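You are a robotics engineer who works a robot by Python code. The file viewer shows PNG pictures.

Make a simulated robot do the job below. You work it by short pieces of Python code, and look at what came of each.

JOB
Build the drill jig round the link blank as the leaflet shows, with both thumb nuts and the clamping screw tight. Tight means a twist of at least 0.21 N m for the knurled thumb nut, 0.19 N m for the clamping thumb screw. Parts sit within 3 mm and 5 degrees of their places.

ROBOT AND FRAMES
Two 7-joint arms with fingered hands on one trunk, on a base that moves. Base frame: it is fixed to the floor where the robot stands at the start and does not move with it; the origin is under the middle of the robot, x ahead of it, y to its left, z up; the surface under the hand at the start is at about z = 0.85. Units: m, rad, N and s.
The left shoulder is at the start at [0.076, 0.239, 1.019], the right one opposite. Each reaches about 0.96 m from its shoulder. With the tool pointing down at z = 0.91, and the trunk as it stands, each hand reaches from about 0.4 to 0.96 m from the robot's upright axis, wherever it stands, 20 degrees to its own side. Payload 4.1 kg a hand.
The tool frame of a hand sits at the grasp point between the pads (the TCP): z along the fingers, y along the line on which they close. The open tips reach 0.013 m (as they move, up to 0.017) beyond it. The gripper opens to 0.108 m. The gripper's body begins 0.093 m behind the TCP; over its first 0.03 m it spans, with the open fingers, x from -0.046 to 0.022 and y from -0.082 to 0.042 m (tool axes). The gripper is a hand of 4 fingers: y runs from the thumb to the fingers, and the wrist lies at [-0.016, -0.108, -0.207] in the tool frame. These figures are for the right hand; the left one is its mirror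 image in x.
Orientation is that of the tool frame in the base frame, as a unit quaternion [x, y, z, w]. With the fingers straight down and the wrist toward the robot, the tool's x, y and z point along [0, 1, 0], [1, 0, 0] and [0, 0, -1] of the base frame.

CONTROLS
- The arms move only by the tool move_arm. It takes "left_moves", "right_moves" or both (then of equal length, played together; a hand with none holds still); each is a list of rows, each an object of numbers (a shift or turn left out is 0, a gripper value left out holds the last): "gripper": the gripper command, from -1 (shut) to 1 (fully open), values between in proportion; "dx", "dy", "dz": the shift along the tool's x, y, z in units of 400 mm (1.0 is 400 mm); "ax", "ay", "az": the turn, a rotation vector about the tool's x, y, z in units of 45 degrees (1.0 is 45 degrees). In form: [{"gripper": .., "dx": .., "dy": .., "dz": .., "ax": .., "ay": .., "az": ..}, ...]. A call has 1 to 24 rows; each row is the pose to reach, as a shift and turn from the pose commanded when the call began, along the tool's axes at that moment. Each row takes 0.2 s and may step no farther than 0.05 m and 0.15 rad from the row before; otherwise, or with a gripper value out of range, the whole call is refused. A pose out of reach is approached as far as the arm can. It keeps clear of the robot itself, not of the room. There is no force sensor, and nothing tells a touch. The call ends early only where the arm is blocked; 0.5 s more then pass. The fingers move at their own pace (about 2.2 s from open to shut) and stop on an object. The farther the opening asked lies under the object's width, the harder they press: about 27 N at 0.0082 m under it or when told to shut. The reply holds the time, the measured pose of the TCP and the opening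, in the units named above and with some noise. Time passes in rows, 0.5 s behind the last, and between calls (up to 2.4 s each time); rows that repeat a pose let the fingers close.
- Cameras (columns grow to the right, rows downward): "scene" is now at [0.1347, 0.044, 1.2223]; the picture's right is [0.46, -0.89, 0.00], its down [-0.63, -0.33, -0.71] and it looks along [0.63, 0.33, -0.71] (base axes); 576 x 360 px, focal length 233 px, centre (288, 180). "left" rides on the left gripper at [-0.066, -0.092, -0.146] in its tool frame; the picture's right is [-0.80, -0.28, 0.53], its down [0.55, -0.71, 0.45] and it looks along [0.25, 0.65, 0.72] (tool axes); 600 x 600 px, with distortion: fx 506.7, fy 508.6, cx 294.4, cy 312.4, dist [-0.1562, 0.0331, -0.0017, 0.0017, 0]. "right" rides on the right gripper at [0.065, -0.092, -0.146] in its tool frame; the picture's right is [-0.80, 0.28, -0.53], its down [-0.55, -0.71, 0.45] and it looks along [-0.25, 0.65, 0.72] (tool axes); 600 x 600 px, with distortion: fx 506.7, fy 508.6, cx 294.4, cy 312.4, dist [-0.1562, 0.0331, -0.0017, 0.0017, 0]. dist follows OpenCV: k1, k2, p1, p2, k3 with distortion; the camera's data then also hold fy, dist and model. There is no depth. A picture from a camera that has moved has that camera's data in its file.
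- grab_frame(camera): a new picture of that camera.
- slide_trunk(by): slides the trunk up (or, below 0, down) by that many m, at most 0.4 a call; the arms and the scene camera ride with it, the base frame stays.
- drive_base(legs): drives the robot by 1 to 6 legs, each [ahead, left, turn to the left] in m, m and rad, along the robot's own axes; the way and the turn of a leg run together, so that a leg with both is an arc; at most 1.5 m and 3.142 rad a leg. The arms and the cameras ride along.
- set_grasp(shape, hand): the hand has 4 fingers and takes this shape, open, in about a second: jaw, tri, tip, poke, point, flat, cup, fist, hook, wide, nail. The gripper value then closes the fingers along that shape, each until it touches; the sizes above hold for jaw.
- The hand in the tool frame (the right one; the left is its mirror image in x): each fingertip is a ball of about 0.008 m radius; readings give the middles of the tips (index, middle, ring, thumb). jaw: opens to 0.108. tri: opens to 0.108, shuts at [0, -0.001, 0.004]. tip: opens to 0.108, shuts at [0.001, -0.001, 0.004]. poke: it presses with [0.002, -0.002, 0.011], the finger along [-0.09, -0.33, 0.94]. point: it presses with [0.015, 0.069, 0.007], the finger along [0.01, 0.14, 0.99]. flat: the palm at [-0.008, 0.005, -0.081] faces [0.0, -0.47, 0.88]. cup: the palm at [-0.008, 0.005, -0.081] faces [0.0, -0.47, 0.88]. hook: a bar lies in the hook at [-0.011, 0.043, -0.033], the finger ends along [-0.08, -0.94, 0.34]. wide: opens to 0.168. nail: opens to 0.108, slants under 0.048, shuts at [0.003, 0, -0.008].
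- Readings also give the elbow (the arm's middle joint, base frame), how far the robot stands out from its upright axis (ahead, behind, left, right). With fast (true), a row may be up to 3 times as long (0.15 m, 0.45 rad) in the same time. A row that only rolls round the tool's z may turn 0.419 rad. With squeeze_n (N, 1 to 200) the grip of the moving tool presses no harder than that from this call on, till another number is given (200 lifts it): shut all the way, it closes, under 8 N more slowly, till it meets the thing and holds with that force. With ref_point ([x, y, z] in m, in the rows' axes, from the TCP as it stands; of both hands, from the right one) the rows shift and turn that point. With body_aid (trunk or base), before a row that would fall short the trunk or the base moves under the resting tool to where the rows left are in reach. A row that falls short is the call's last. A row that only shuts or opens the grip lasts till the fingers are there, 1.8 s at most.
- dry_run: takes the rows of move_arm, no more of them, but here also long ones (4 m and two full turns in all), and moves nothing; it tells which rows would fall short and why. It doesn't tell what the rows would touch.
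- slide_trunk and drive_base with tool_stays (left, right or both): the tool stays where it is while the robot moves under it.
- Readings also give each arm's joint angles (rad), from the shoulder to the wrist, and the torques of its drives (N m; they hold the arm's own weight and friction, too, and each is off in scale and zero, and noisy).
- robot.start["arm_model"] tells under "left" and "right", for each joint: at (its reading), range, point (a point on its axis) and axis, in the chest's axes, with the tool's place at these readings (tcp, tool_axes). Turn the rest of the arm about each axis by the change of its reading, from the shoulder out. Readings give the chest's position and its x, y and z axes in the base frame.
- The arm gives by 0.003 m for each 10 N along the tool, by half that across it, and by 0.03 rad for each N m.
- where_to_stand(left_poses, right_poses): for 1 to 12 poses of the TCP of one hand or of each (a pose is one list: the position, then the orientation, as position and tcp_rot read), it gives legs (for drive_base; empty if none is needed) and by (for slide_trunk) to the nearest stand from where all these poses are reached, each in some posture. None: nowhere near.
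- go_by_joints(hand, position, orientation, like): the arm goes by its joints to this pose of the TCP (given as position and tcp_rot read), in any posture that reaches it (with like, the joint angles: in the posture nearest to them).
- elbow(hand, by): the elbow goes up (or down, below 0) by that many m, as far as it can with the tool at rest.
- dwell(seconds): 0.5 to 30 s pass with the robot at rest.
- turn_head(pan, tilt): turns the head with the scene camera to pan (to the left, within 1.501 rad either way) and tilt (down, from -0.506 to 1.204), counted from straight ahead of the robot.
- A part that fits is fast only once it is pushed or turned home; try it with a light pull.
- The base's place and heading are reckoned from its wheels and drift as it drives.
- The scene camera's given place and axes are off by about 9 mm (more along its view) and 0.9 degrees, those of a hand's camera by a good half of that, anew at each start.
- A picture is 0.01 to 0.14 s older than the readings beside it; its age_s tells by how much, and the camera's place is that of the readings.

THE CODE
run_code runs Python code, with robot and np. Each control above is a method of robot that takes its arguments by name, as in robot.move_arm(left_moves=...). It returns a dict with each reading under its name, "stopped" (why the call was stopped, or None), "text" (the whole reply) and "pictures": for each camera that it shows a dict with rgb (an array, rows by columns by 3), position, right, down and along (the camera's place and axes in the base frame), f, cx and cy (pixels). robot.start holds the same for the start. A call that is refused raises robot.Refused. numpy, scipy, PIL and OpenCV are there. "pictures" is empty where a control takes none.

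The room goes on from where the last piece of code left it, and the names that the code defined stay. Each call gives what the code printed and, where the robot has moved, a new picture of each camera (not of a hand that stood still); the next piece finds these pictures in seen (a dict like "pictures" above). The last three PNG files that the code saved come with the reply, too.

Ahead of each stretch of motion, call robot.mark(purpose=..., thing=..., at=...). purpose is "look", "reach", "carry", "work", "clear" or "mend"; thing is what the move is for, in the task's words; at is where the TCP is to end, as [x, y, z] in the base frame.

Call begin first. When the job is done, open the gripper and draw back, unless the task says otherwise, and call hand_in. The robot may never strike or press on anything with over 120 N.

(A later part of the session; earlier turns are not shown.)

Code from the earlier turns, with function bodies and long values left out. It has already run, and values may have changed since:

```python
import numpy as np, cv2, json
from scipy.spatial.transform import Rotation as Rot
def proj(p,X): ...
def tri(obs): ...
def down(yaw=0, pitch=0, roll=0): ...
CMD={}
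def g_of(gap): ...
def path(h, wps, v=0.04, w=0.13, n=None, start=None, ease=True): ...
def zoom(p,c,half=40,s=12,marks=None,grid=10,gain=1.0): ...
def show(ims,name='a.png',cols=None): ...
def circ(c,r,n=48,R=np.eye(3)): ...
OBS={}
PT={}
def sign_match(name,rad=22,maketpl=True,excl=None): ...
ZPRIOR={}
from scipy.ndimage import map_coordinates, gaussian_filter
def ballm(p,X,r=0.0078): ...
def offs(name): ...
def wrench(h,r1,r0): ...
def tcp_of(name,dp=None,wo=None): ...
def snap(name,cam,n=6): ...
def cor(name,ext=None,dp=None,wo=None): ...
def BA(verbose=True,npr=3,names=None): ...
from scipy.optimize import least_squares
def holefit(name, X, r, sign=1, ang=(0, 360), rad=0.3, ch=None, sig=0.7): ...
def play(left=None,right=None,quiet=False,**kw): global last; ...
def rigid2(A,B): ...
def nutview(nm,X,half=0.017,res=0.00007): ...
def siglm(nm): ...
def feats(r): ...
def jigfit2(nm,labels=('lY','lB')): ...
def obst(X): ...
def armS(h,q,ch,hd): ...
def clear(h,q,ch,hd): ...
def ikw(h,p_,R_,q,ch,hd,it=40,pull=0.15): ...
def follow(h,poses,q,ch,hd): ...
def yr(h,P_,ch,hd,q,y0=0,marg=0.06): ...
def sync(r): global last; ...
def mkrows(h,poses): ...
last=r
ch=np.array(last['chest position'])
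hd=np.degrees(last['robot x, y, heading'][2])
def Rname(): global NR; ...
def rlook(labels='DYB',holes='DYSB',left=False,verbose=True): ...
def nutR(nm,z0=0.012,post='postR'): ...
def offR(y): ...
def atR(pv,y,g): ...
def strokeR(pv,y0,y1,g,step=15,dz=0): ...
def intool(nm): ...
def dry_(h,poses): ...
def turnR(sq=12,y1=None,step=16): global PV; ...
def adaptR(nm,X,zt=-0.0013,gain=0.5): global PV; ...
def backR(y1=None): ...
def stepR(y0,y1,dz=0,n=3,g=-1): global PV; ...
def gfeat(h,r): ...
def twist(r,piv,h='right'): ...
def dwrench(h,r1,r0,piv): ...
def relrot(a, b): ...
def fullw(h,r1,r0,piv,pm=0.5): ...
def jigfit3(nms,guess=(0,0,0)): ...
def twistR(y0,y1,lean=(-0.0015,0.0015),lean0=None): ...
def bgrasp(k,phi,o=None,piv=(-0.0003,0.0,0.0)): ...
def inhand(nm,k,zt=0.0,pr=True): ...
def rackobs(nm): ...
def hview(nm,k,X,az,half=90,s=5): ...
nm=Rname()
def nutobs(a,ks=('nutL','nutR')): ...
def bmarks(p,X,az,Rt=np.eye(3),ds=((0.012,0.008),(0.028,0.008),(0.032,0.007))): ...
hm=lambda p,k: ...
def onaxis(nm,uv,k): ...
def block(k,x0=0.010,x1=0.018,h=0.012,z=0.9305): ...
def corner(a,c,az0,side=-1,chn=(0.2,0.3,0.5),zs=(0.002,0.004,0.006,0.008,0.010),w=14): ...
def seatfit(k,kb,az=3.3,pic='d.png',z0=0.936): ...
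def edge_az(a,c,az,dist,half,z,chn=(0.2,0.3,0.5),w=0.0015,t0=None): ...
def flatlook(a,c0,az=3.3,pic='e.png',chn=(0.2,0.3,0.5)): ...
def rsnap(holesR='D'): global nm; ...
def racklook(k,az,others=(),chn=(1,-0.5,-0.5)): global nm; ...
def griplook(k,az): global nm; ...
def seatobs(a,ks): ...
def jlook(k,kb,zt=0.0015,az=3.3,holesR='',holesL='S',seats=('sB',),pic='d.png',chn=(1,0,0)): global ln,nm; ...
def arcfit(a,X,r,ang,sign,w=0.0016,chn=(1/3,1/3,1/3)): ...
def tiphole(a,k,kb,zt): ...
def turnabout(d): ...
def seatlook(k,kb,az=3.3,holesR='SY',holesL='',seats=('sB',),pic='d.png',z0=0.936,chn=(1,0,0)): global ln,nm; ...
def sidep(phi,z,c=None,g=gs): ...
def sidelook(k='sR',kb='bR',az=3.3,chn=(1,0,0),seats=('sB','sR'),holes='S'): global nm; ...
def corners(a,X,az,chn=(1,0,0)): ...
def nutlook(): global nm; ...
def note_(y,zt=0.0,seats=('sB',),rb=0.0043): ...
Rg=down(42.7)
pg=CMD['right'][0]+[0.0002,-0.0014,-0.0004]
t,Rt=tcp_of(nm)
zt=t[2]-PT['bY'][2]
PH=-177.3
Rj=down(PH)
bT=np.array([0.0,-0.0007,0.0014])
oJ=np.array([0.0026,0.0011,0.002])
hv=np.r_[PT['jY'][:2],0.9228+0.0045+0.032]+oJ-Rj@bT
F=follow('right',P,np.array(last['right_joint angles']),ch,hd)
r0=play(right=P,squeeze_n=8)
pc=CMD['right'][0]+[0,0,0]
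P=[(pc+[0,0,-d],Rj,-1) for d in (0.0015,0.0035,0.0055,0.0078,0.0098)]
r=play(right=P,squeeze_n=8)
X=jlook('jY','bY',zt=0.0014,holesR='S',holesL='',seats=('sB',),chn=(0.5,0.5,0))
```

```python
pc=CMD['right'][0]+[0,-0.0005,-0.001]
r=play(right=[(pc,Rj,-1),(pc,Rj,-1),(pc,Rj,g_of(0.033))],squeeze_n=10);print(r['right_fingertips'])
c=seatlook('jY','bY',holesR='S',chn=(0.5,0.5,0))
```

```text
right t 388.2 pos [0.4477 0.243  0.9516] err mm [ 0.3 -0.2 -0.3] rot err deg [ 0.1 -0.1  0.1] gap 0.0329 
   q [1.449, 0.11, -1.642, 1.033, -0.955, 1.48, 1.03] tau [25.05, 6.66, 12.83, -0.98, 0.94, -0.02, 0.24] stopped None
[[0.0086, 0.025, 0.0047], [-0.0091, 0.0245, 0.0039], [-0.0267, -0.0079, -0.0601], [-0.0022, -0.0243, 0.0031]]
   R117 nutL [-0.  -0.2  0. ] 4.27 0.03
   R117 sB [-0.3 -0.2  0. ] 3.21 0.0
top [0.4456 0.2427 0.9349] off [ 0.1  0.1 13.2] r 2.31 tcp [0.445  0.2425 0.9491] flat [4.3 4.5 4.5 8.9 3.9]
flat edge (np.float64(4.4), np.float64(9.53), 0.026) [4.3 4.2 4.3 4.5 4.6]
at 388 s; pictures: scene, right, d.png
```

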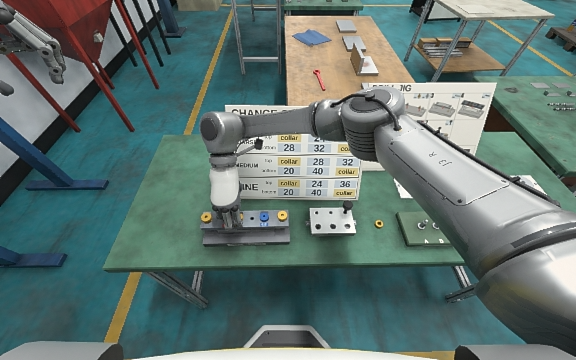

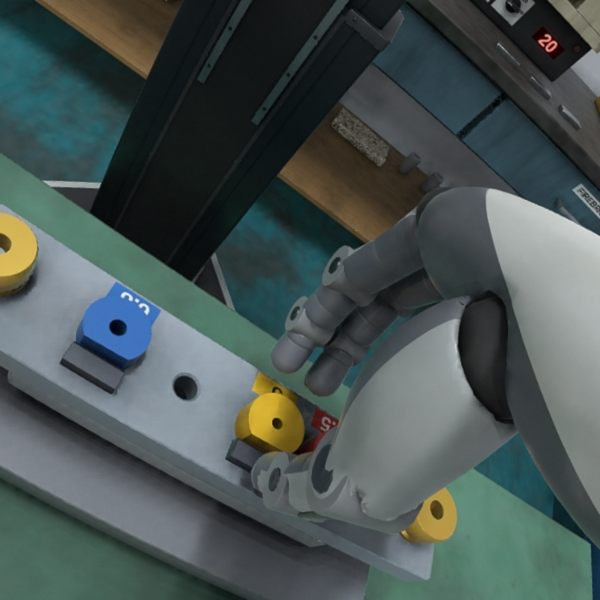

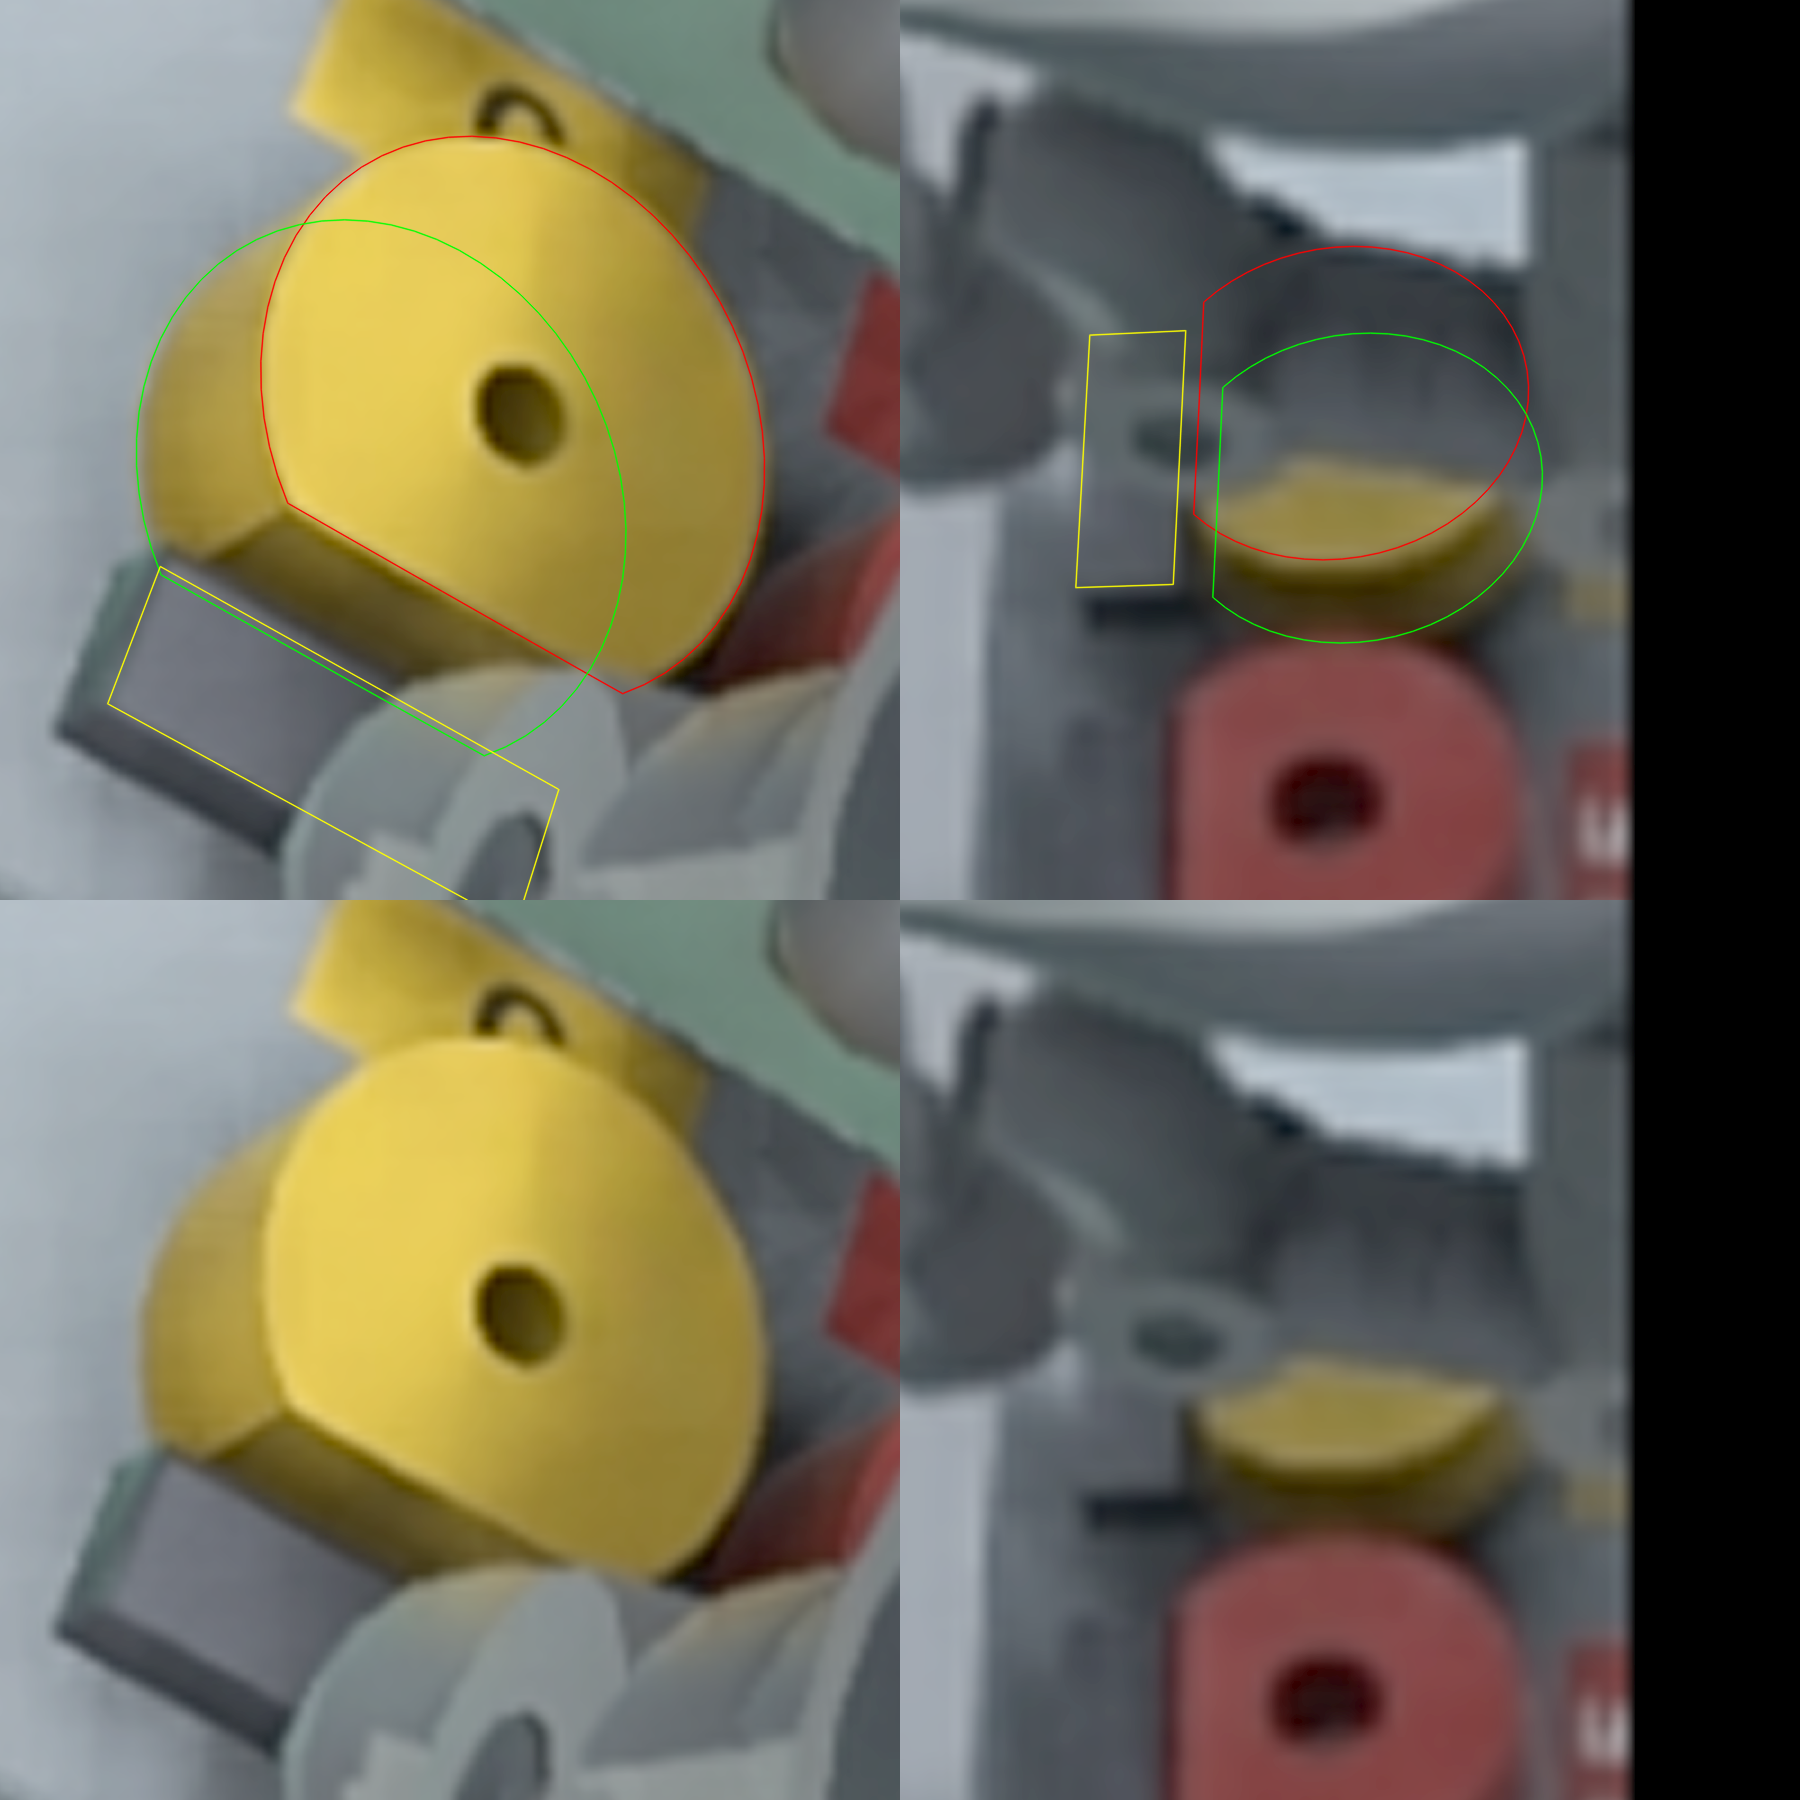

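```python
PT['sY']=c.copy();ZPRIOR['sY']=(0.9347,0.0004);seatobs(nm,['sY'])
S0_=np.array([0.5102,-0.0761,0.916]);ims=[]
for a in ('R80','R85','R95','R96','R112','R113'):
    q=cor(a);ims.append(zoom(q,proj(q,S0_-[0,0,0.018]),75,4,marks=[proj(q,circ(S0_,0.013)),(proj(q,circ(np.r_[S0_[:2],0.868],0.0056)),(0,255,0))],grid=0,gain=2.0))
show(ims,'e.png',cols=3)
```

```text
R117 sY [ 0. -0.  0.] 2.32 0.01
at 388 s; pictures: e.png
```

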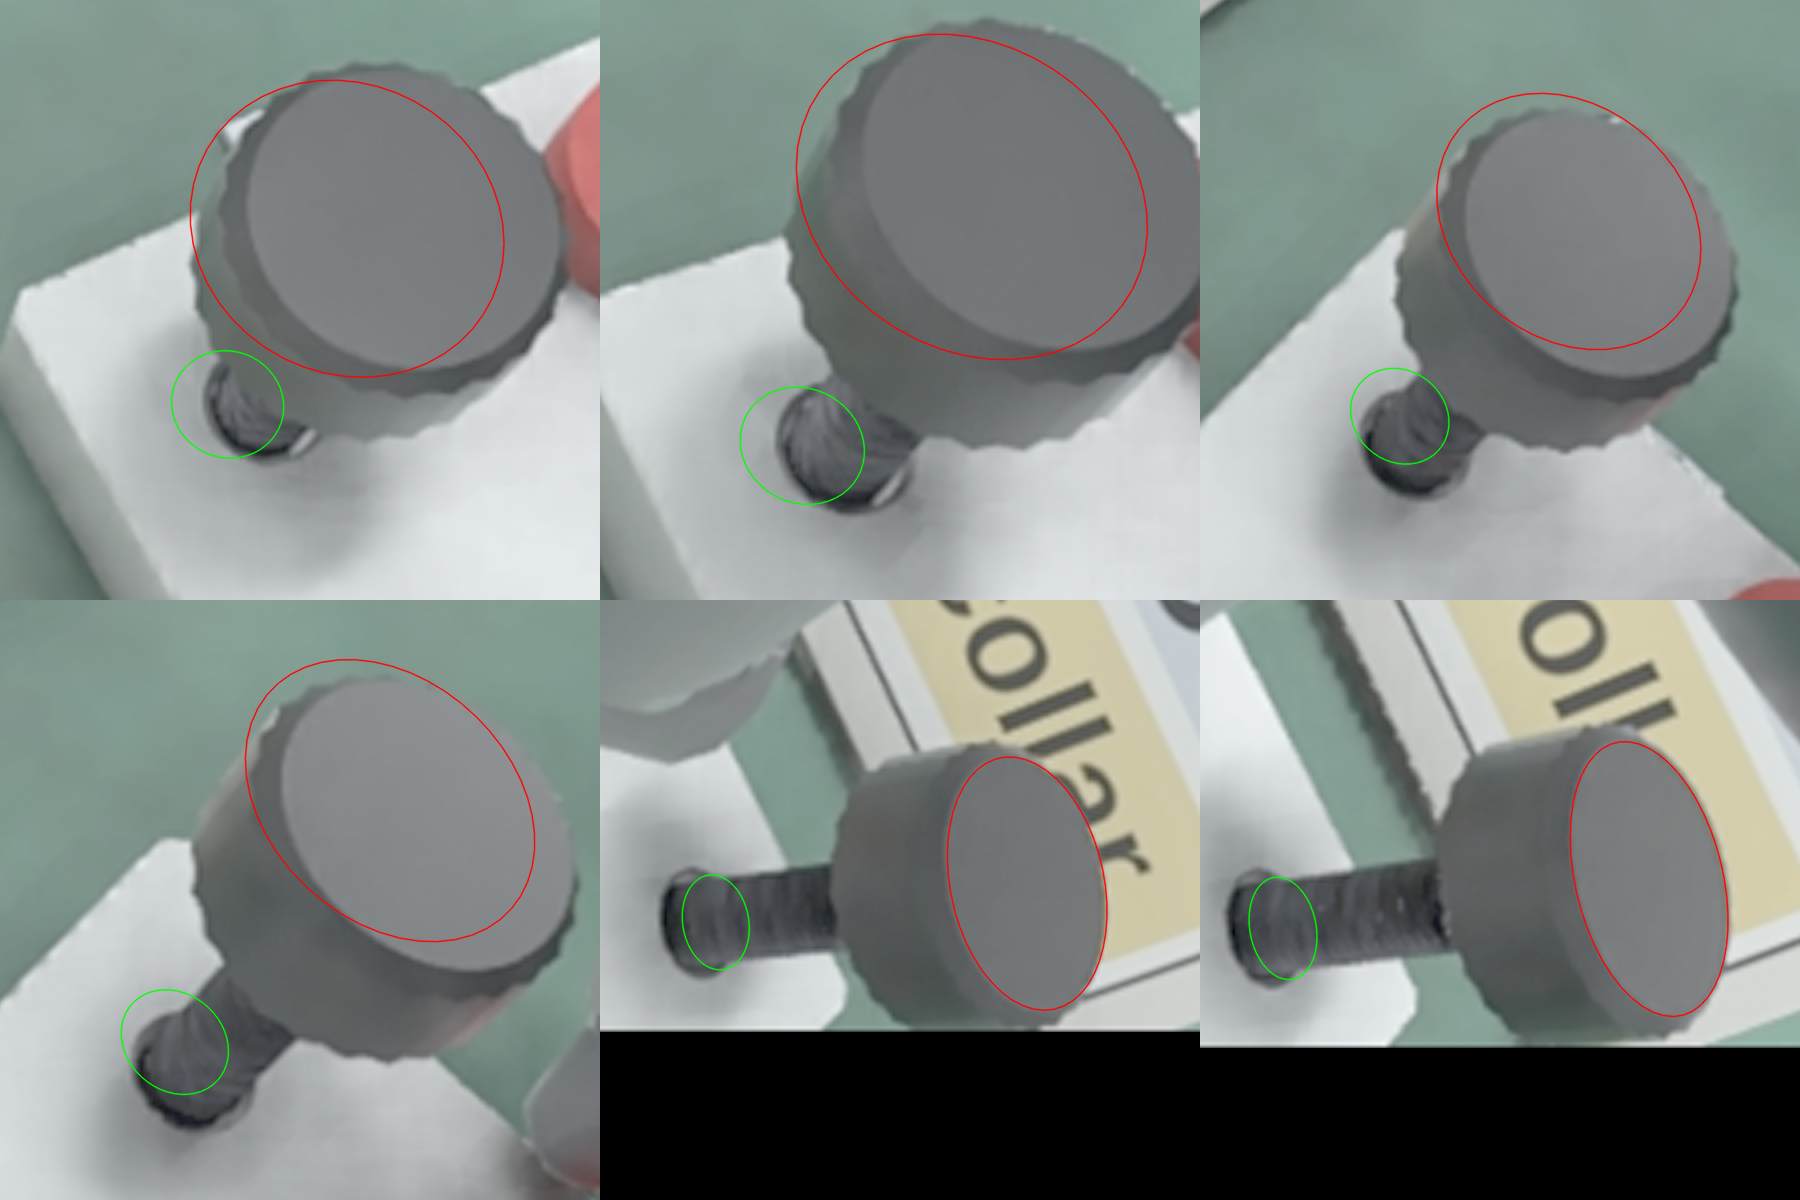

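```python
o=[];oh=[]
for a,(x_,y_),(hx,hy) in (('R80',(403,218),(262,410)),('R95',(397,243),(217,450)),('R96',(425,222),(193,478)),('R112',(427,283),(98,322)),('R113',(450,279),(66,327))):
    q=cor(a);c_=proj(q,S0_-[0,0,0.018]);u0,v0=int(round(c_[0]-75)),int(round(c_[1]-75));o.append((q,u0+x_/4,v0+y_/4));oh.append((q,u0+hx/4,v0+hy/4))
St,e=tri(o);Sh,e2=tri(oh);print(St,e,Sh,e2)
o=[]
for a in ('R80','R85','R95','R96','R112','R113'):
    az=np.degrees(np.arctan2(*(cor(a)['position']-St)[[1,0]]))
    X,r_,e,uv=holefit(a,St,0.0127,sign=-1,ang=(az-100,az+100),rad=0.08);print(a,np.round((X-St)*1e3,2),round(r_*1e3,2),round(e,2));o.append((cor(a),*uv))
St2,e=tri(o[:4]+[]);print(St2,e)
def screwm(q,T,ax=np.array([0,0,1.]),L=0.06):
    R_=Rot.from_rotvec(np.cross([0,0,1.],ax)).as_matrix()
    return [proj(q,circ(T,0.0127,R=R_)),(proj(q,circ(T-ax*0.002,0.0148,R=R_)),(0,255,0)),(proj(q,circ(T-ax*0.016,0.0148,R=R_)),(255,255,0)),(proj(q,circ(T-ax*0.049,0.005,R=R_)),(0,255,255))]
ims=[]
for a in ('R80','R85','R95','R96','R112','R113'):
    q=cor(a);ims.append(zoom(q,proj(q,St-[0,0,0.018]),75,4,marks=screwm(q,St),grid=0,gain=2.0))
show(ims,'e.png',cols=3)
```

```text
[ 0.5069 -0.0747  0.9181] [array([-0.5, -0.7]), array([ 0.4, -0.3]), array([ 0.4, -0.2]), array([-0.8, -0.4]), array([-0.1, -0.7])] [ 0.5068 -0.0742  0.8686] [array([ 1.4, -1.4]), array([-0.8, -1. ]), array([-0.4, -0.9]), array([-0.6, -0.4]), array([-0.7, -0.1])]
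R80 [-0.52  0.21  0.  ] 13.04 0.02
R85 [-0.63 -0.1   0.  ] 13.05 0.02
R95 [-0.2  -0.36  0.  ] 13.07 0.02
R96 [-0.27 -0.49  0.  ] 13.08 0.02
R112 [ 0.53 -0.24  0.  ] 12.92 0.04
R113 [ 0.6  -0.06  0.  ] 12.92 0.05
[ 0.5067 -0.0744  0.9188] [array([-0.1, -0.4]), array([0.2, 0.1]), array([-0.1,  0.1]), array([-0.2, -0.1])]
at 388 s; pictures: e.png
```

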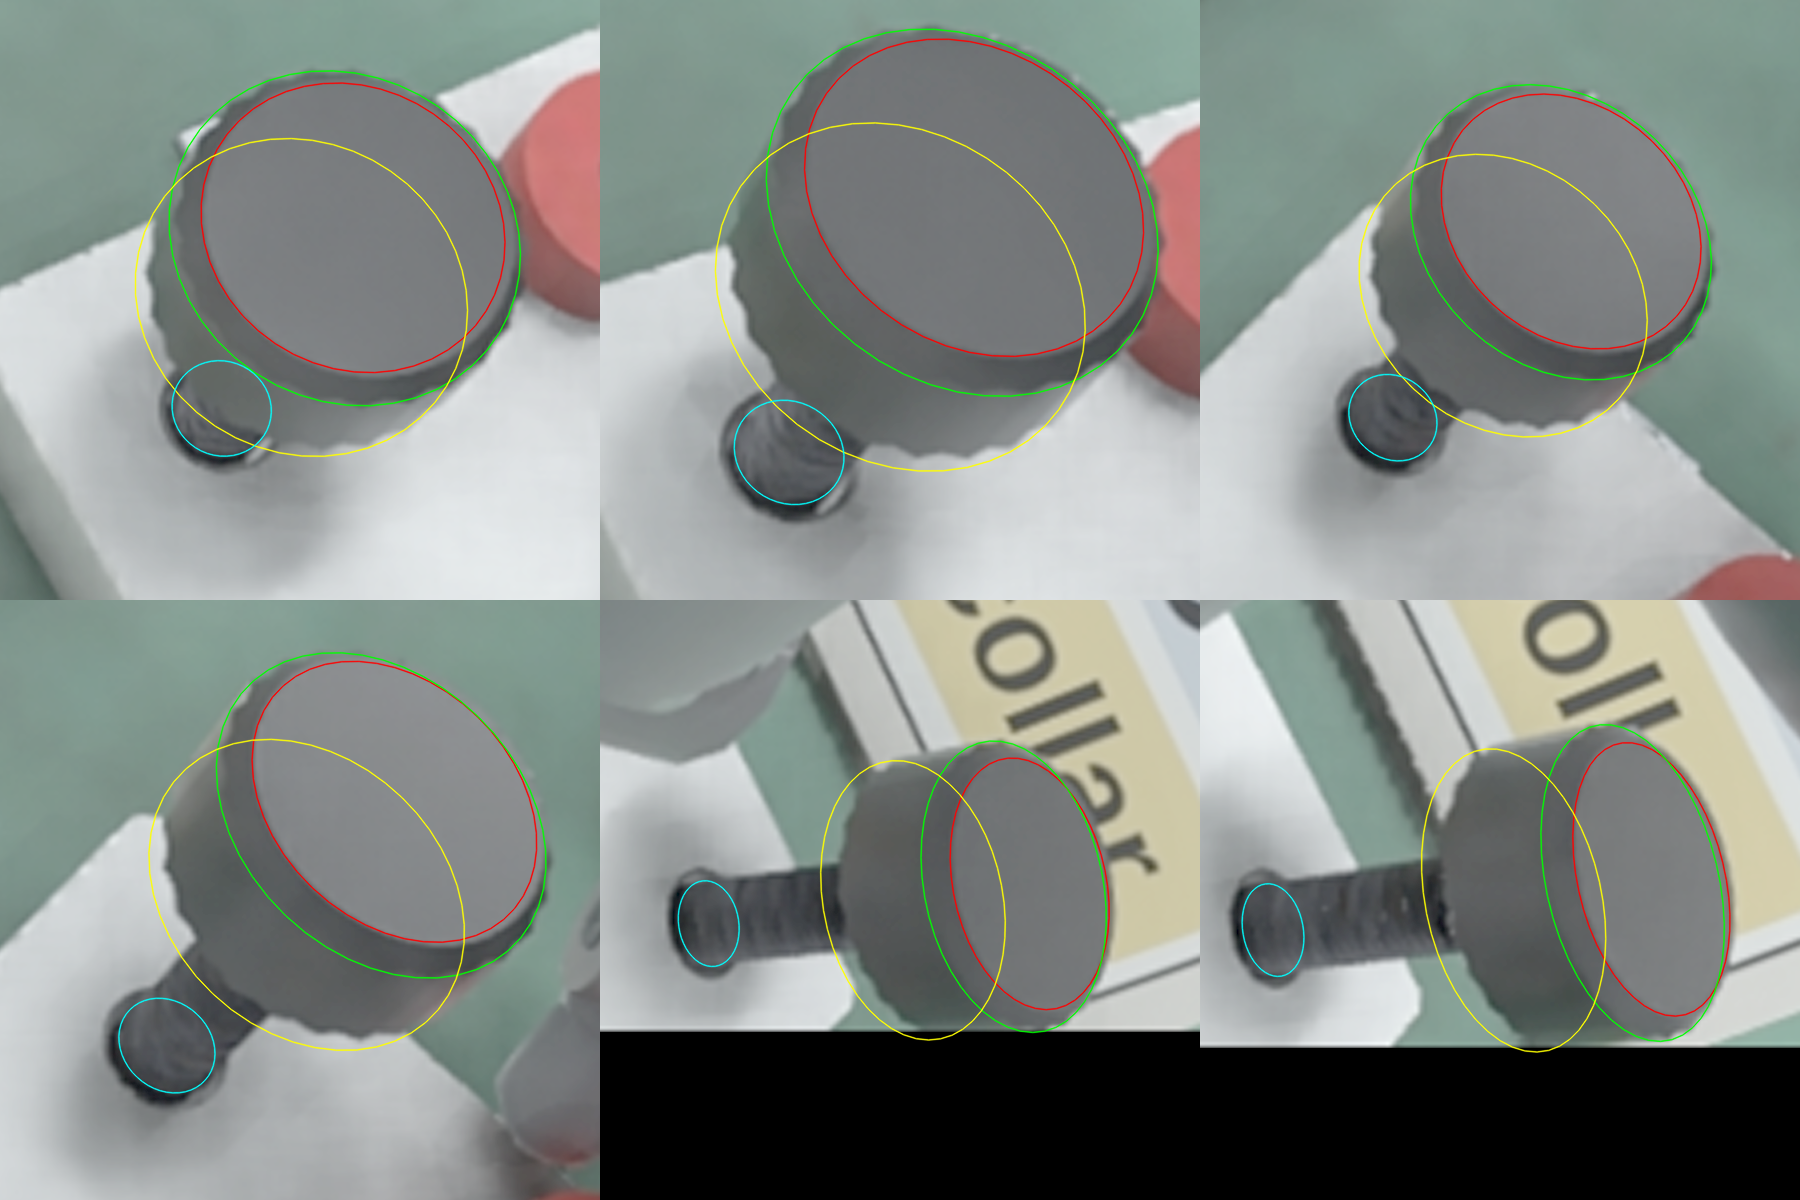

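```python
OBS_scr=[k for k in OBS if k[1]=='scr'];[OBS.pop(k) for k in OBS_scr];PT['scr']=np.array([0.5068,-0.0746,0.9186])
robot.mark(purpose='reach',thing='clamping thumb screw',at=[0.505,-0.072,0.916])
gS=g_of(0.044);sT=np.array([0.0003,0.0025,-0.003]);phS=-60;Rs=down(phS)
hov=PT['scr']+[0.0022,0.0003,0.0016]-Rs@sT+[0,0,0.03]
p0=CMD['right'][0]
P=path('right',[(p0+[0,-0.01,0.018],down(-170),None),(np.array([0.462,0.11,0.985]),down(-125),gS),(np.array([0.497,-0.04,0.972]),down(-75),gS),(hov,Rs,gS)],v=0.03,w=0.14)
dry_('right',P);F=follow('right',P,np.array(last['right_joint angles']),ch,hd);print(len(P),'clear',min(f[2] for f in F))
r=play(right=P);print(r['right_fingertips'])
def topfit(a,X0):
    az=np.degrees(np.arctan2(*(cor(a)['position']-X0)[[1,0]]))
    X,r_,e,uv=holefit(a,X0,0.013,sign=-1,ang=(az-125,az+20),rad=0.1);return X,r_,e,uv
def scrlook():
    global nm
    robot.grab_frame(camera='right');nm=Rname();snap(nm,'right');n=sign_match(nm,maketpl=False);OBS.pop((nm,'sgbot1'),None);rackobs(nm);BA(verbose=False);t,Rt=tcp_of(nm)
    X,r_,e,uv=topfit(nm,PT['scr']);print(n,'tcp',np.round(t,4),'offs',np.round(offs(nm)*1e3,1),'top-PT',np.round((X-PT['scr'])*1e3,1),round(r_*1e3,2),round(e,2),'in tool',np.round(Rt.T@(X-t)*1e3,1))
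    p=cor(nm);ft=np.array(last['right_fingertips'])[[0,1,3]]
    show([zoom(p,proj(p,X-[0,0,0.02]),110,4,marks=screwm(p,X)+[(ballm(p,t+Rt@np.array(x)),(0,255,0)) for x in ft],grid=0,gain=2),zoom(p,proj(p,X-[0,0,0.02]),110,4,grid=0,gain=2)],'d.png');return X
def screwm(q,T,ax=np.array([0,0,1.]),L=0.0506):
    R_=Rot.from_rotvec(np.cross([0,0,1.],ax)).as_matrix()
    return [proj(q,circ(T,0.013,R=R_)),(proj(q,circ(T-ax*0.014,0.015,R=R_)),(255,255,0)),(proj(q,circ(T-ax*L,0.005,R=R_)),(0,255,255))]
X=scrlook()
```

```text
17 clear 0.06728728047978473
right t 392.2 pos [ 0.5073 -0.0727  0.9481] err mm [-0.2 -0.4  0.9] rot err deg [-0.   0.1  0. ] gap 0.0419 
   q [1.642, 0.672, -1.967, 1.929, -1.943, 1.482, -0.405] tau [22.75, 8.54, 10.51, -1.13, 0.08, 0.16, 0.2] stopped None
[[0.0088, 0.0302, 0.0043], [-0.0087, 0.0292, 0.0057], [-0.0267, -0.0079, -0.0601], [-0.0032, -0.0295, 0.0025]]
   R118 rkD [0.8 0.1 0. ]
   R118 rkR [0.8 0.2 0. ]
1 tcp [ 0.506  -0.0714  0.9453] offs [ 1.5 -0.9  1.9] top-PT [-0.8  0.5  0. ] 12.51 0.17 in tool [-1.2  2.4 26.7]
at 392 s; pictures: scene, right, d.png
```

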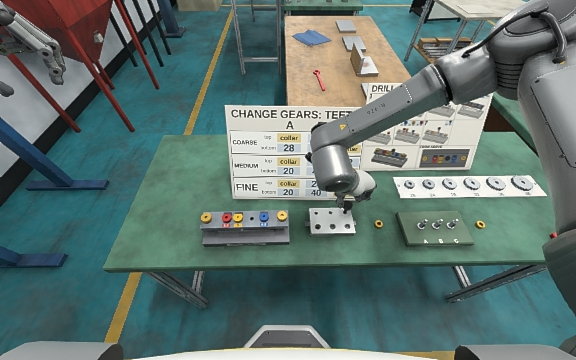

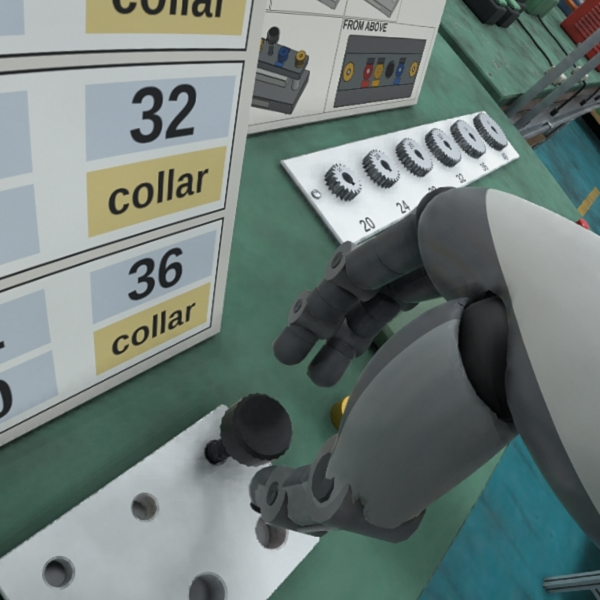

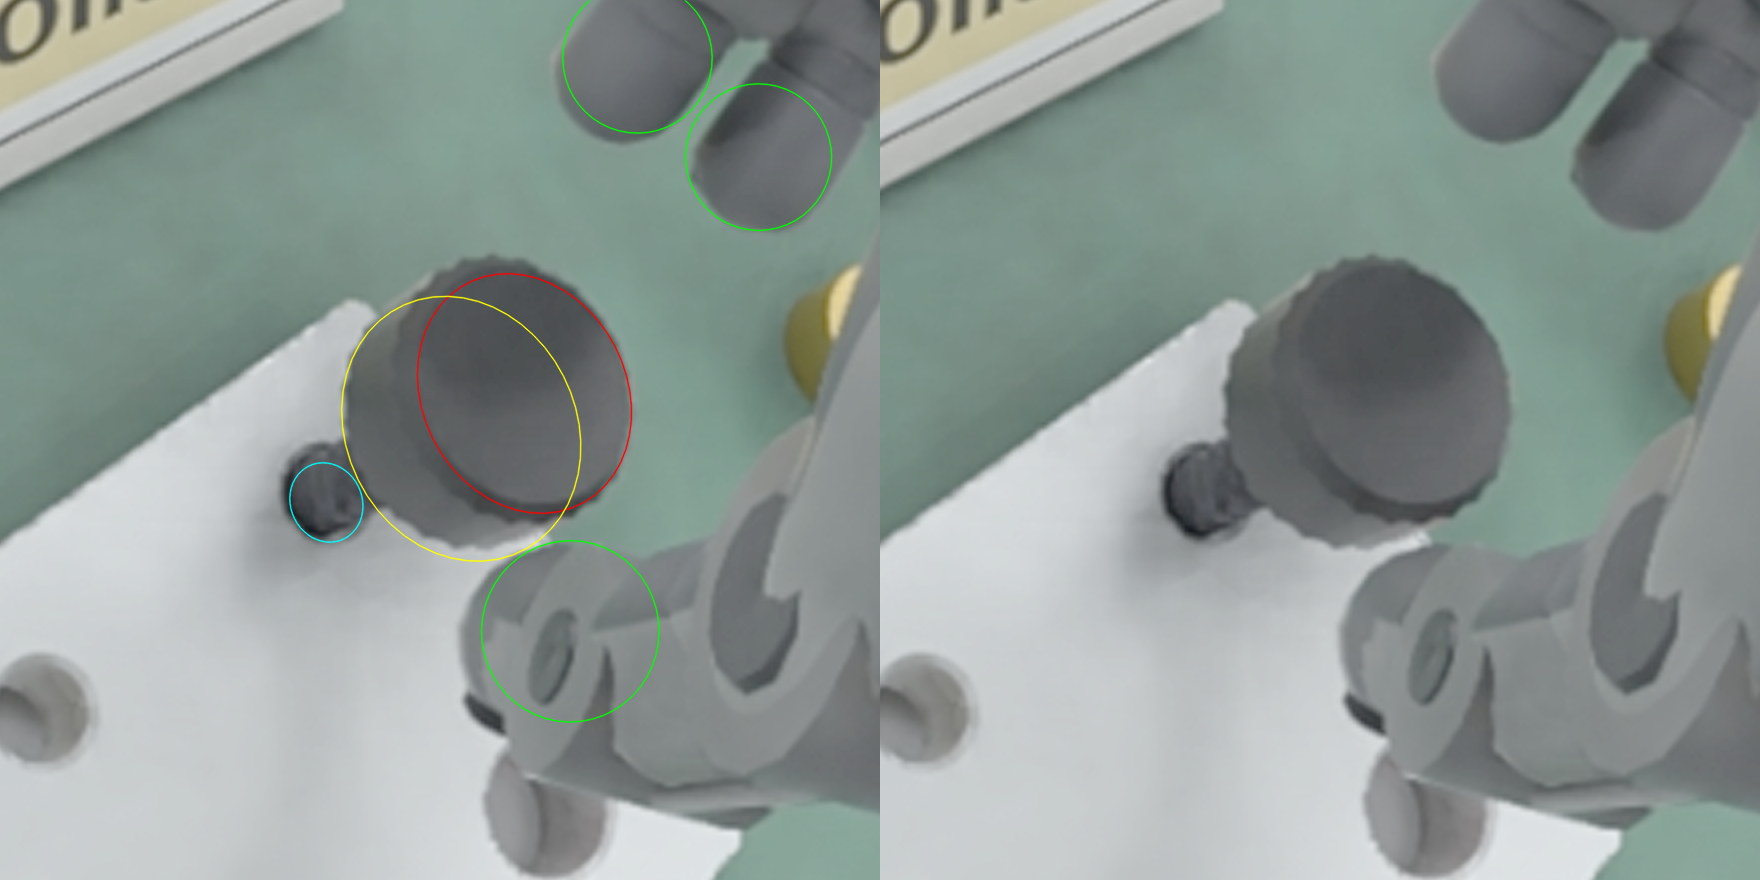

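```python
from scipy.spatial import ConvexHull
def hull_pts(T,ax=np.array([0,0,1.]),n=90):
    R_=Rot.from_rotvec(np.cross([0,0,1.],ax)).as_matrix()
    return np.vstack([circ(T,0.013,n,R_)[:-1],circ(T-ax*0.0018,0.01485,n,R_)[:-1],circ(T-ax*0.0138,0.01485,n,R_)[:-1]])
def headfit(a,T,ax=np.array([0,0,1.]),keep=None,freez=False,w=4,minc=4,pic=None):
    p=cor(a);g=gaussian_filter(p['rgb'].astype(float).mean(2),0.6);T=np.array(T,float)
    for it in range(4):
        Q=hull_pts(T,ax);uv=proj(p,Q);h=ConvexHull(uv).vertices;U=uv[h];tg=np.roll(U,-1,0)-np.roll(U,1,0);N=np.stack([tg[:,1],-tg[:,0]],1);N/=np.linalg.norm(N,axis=1)[:,None]
        if ((U-U.mean(0))*N).sum()<0: N=-N
        ww=w if it<2 else 2;s=np.linspace(-ww,ww,int(ww*10)+1);E=[];ok=[]
        for i,(u,n_) in enumerate(zip(U,N)):
            L_=u+s[:,None]*n_;gr=np.gradient(map_coordinates(g,[L_[:,1],L_[:,0]],order=3,mode='nearest',prefilter=False),s);j=gr.argmax()
            an=np.degrees(np.arctan2(n_[1],n_[0]))
            if gr[j]>minc and 0<j<len(s)-1 and (keep is None or keep(an)): E.append(L_[j]);ok.append(i)
        E=np.array(E);Qo=Q[h][ok];No=N[ok]
        f=lambda x:((proj(p,Qo+np.r_[x[:2],x[2] if freez else 0]*1e-3)-E)*No).sum(1)
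        s_=least_squares(f,np.zeros(3),loss='cauchy',f_scale=0.5);T=T+np.r_[s_.x[:2],s_.x[2] if freez else 0]*1e-3
    if pic: show([zoom(p,proj(p,T-ax*0.02),100,5,marks=[proj(p,hull_pts(T,ax))[ConvexHull(proj(p,hull_pts(T,ax))).vertices]]+[(e[None],(0,255,0)) for e in E],grid=0,gain=2)],pic)
    return T,len(E),round(float(np.median(np.abs(s_.fun))),2)
for a in ('R80','R85','R95','R96','R113',nm):
    T,n,e=headfit(a,PT['scr']);T2,_,e2=headfit(a,PT['scr'],freez=True);print(a,np.round((T-PT['scr'])*1e3,1),n,e,np.round((T2-PT['scr'])*1e3,1),e2)
T,n,e=headfit(nm,PT['scr'],pic='e.png');t,Rt=tcp_of(nm);print(np.round(Rt.T@(T-t)*1e3,1))
```

```text
R80 [-0.   0.3  0. ] 79 0.41 [-0.9 -0.2 -1.9] 0.39
R85 [0.1 0.2 0. ] 85 0.78 [-1.  -0.6 -1.8] 0.4
R95 [-0.   0.1  0. ] 81 0.44 [ 0.  -1.3 -1.9] 0.21
R96 [-0.  -0.2  0. ] 46 0.41 [-0.1 -1.3 -1.5] 0.38
R113 [0.1 0.2 0. ] 74 0.22 [ 1.4 -0.5 -1. ] 0.19
R118 [0.2 0.4 0. ] 85 0.6 [-0.  -2.  -3.4] 0.2
[-0.4  3.  26.7]
at 392 s; pictures: e.png
```

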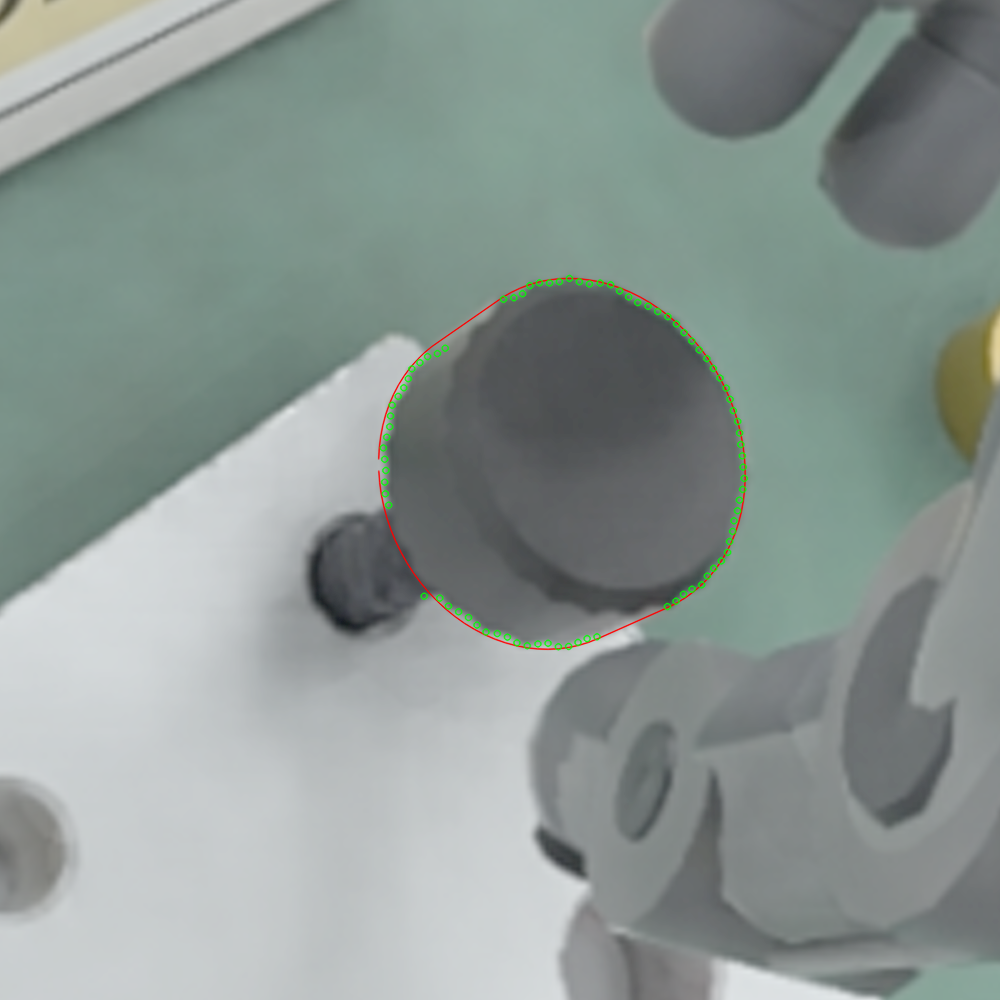

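```python
def hull_pts(T,ax=np.array([0,0,1.]),n=90):
    R_=Rot.from_rotvec(np.cross([0,0,1.],ax)).as_matrix()
    return np.vstack([circ(T,0.0128,n,R_)[:-1],circ(T-ax*0.0018,0.0146,n,R_)[:-1],circ(T-ax*0.0138,0.0146,n,R_)[:-1]])
pg=CMD['right'][0]+Rs@np.array([-0.0005,0.0006,0])+[0,0,-0.0297]
r0=play(right=path('right',[(pg,Rs,g_of(0.040))],v=0.011));print(r0['right_fingertips'])
def scrlook(T0=None,pic='d.png'):
    global nm
    robot.grab_frame(camera='right');nm=Rname();snap(nm,'right');n=sign_match(nm,maketpl=False);OBS.pop((nm,'sgbot1'),None);rackobs(nm);BA(verbose=False);t,Rt=tcp_of(nm)
    X,k,e=headfit(nm,PT['scr'] if T0 is None else T0,pic=pic);print(n,'tcp',np.round(t,4),'offs',np.round(offs(nm)*1e3,1),'top-PT',np.round((X-PT['scr'])*1e3,1),k,e,'in tool',np.round(Rt.T@(X-t)*1e3,1));return X
X=scrlook()
```

```text
right t 393.4 pos [ 0.5074 -0.0718  0.9166] err mm [ 0.   1.3 -0.9] rot err deg [-0.1  0.3  0.1] gap 0.0398 
   q [1.59, 0.637, -1.984, 1.887, -1.984, 1.464, -0.386] tau [23.88, 8.68, 10.76, -0.81, 0.07, 0.14, 0.25] stopped None
[[0.0092, 0.0281, 0.0051], [-0.0092, 0.0286, 0.0048], [-0.0267, -0.0079, -0.0601], [-0.002, -0.0288, 0.0038]]
   R119 rkD [ 0.1 -0.2  0. ]
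   R119 rkR [ 0.1 -0.2  0. ]
1 tcp [ 0.506  -0.0719  0.9154] offs [ 1.4 -1.1  2.1] top-PT [0.2 0.2 0. ] 74 0.2 in tool [-0.3  2.6 -3.2]
at 393 s; pictures: scene, right, d.png
```

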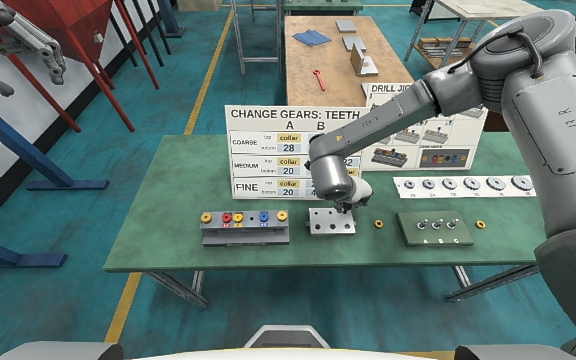

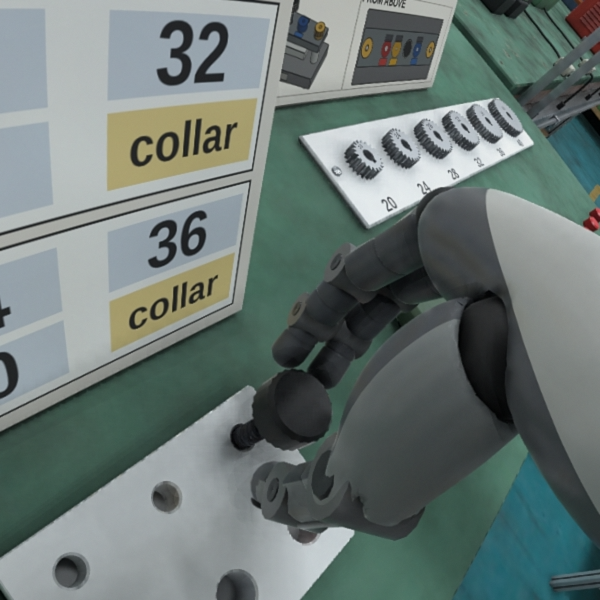

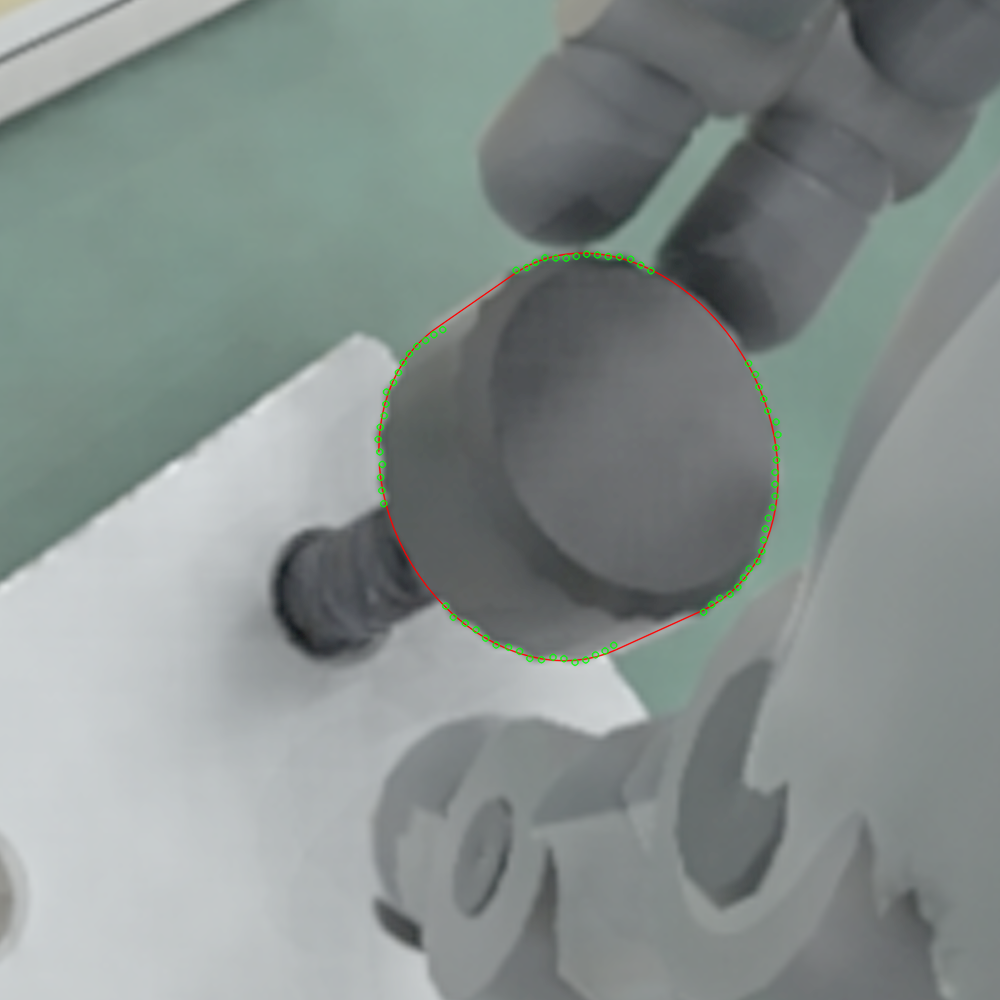

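```python
pg=CMD['right'][0]+Rs@np.array([-0.0003,0.0007,0])
r=play(right=[(pg,Rs,g_of(0.038)),(pg,Rs,-1),(pg,Rs,-1),(pg,Rs,-1)],squeeze_n=10);print(r['right_fingertips'],wrench('right',r,r0))
X=scrlook()
```

```text
right t 395.1 pos [ 0.5074 -0.0738  0.9171] err mm [-0.   0.  -0.4] rot err deg [-0.1  0.2  0.1] gap 0.0209 
   q [1.59, 0.641, -1.984, 1.888, -1.984, 1.464, -0.386] tau [24.0, 7.58, 11.02, -0.48, 0.24, 0.21, 0.22] stopped None
[[0.0102, 0.0163, 0.0055], [-0.0096, 0.0175, 0.0039], [-0.027, -0.0065, -0.0649], [-0.0008, -0.0217, 0.0029]] (array([ 1.0699, -2.0139, -0.1013]), array([0.4842, 0.1577, 0.0726]))
   R120 rkD [-0.8 -0.1  0. ]
   R120 rkR [-0.9  0.   0. ]
1 tcp [ 0.5061 -0.073   0.9161] offs [ 1.3 -0.8  1.4] top-PT [0.8 0.1 0. ] 29 0.48 in tool [ 0.5  2.  -2.5]
at 395 s; pictures: scene, right, d.png
```

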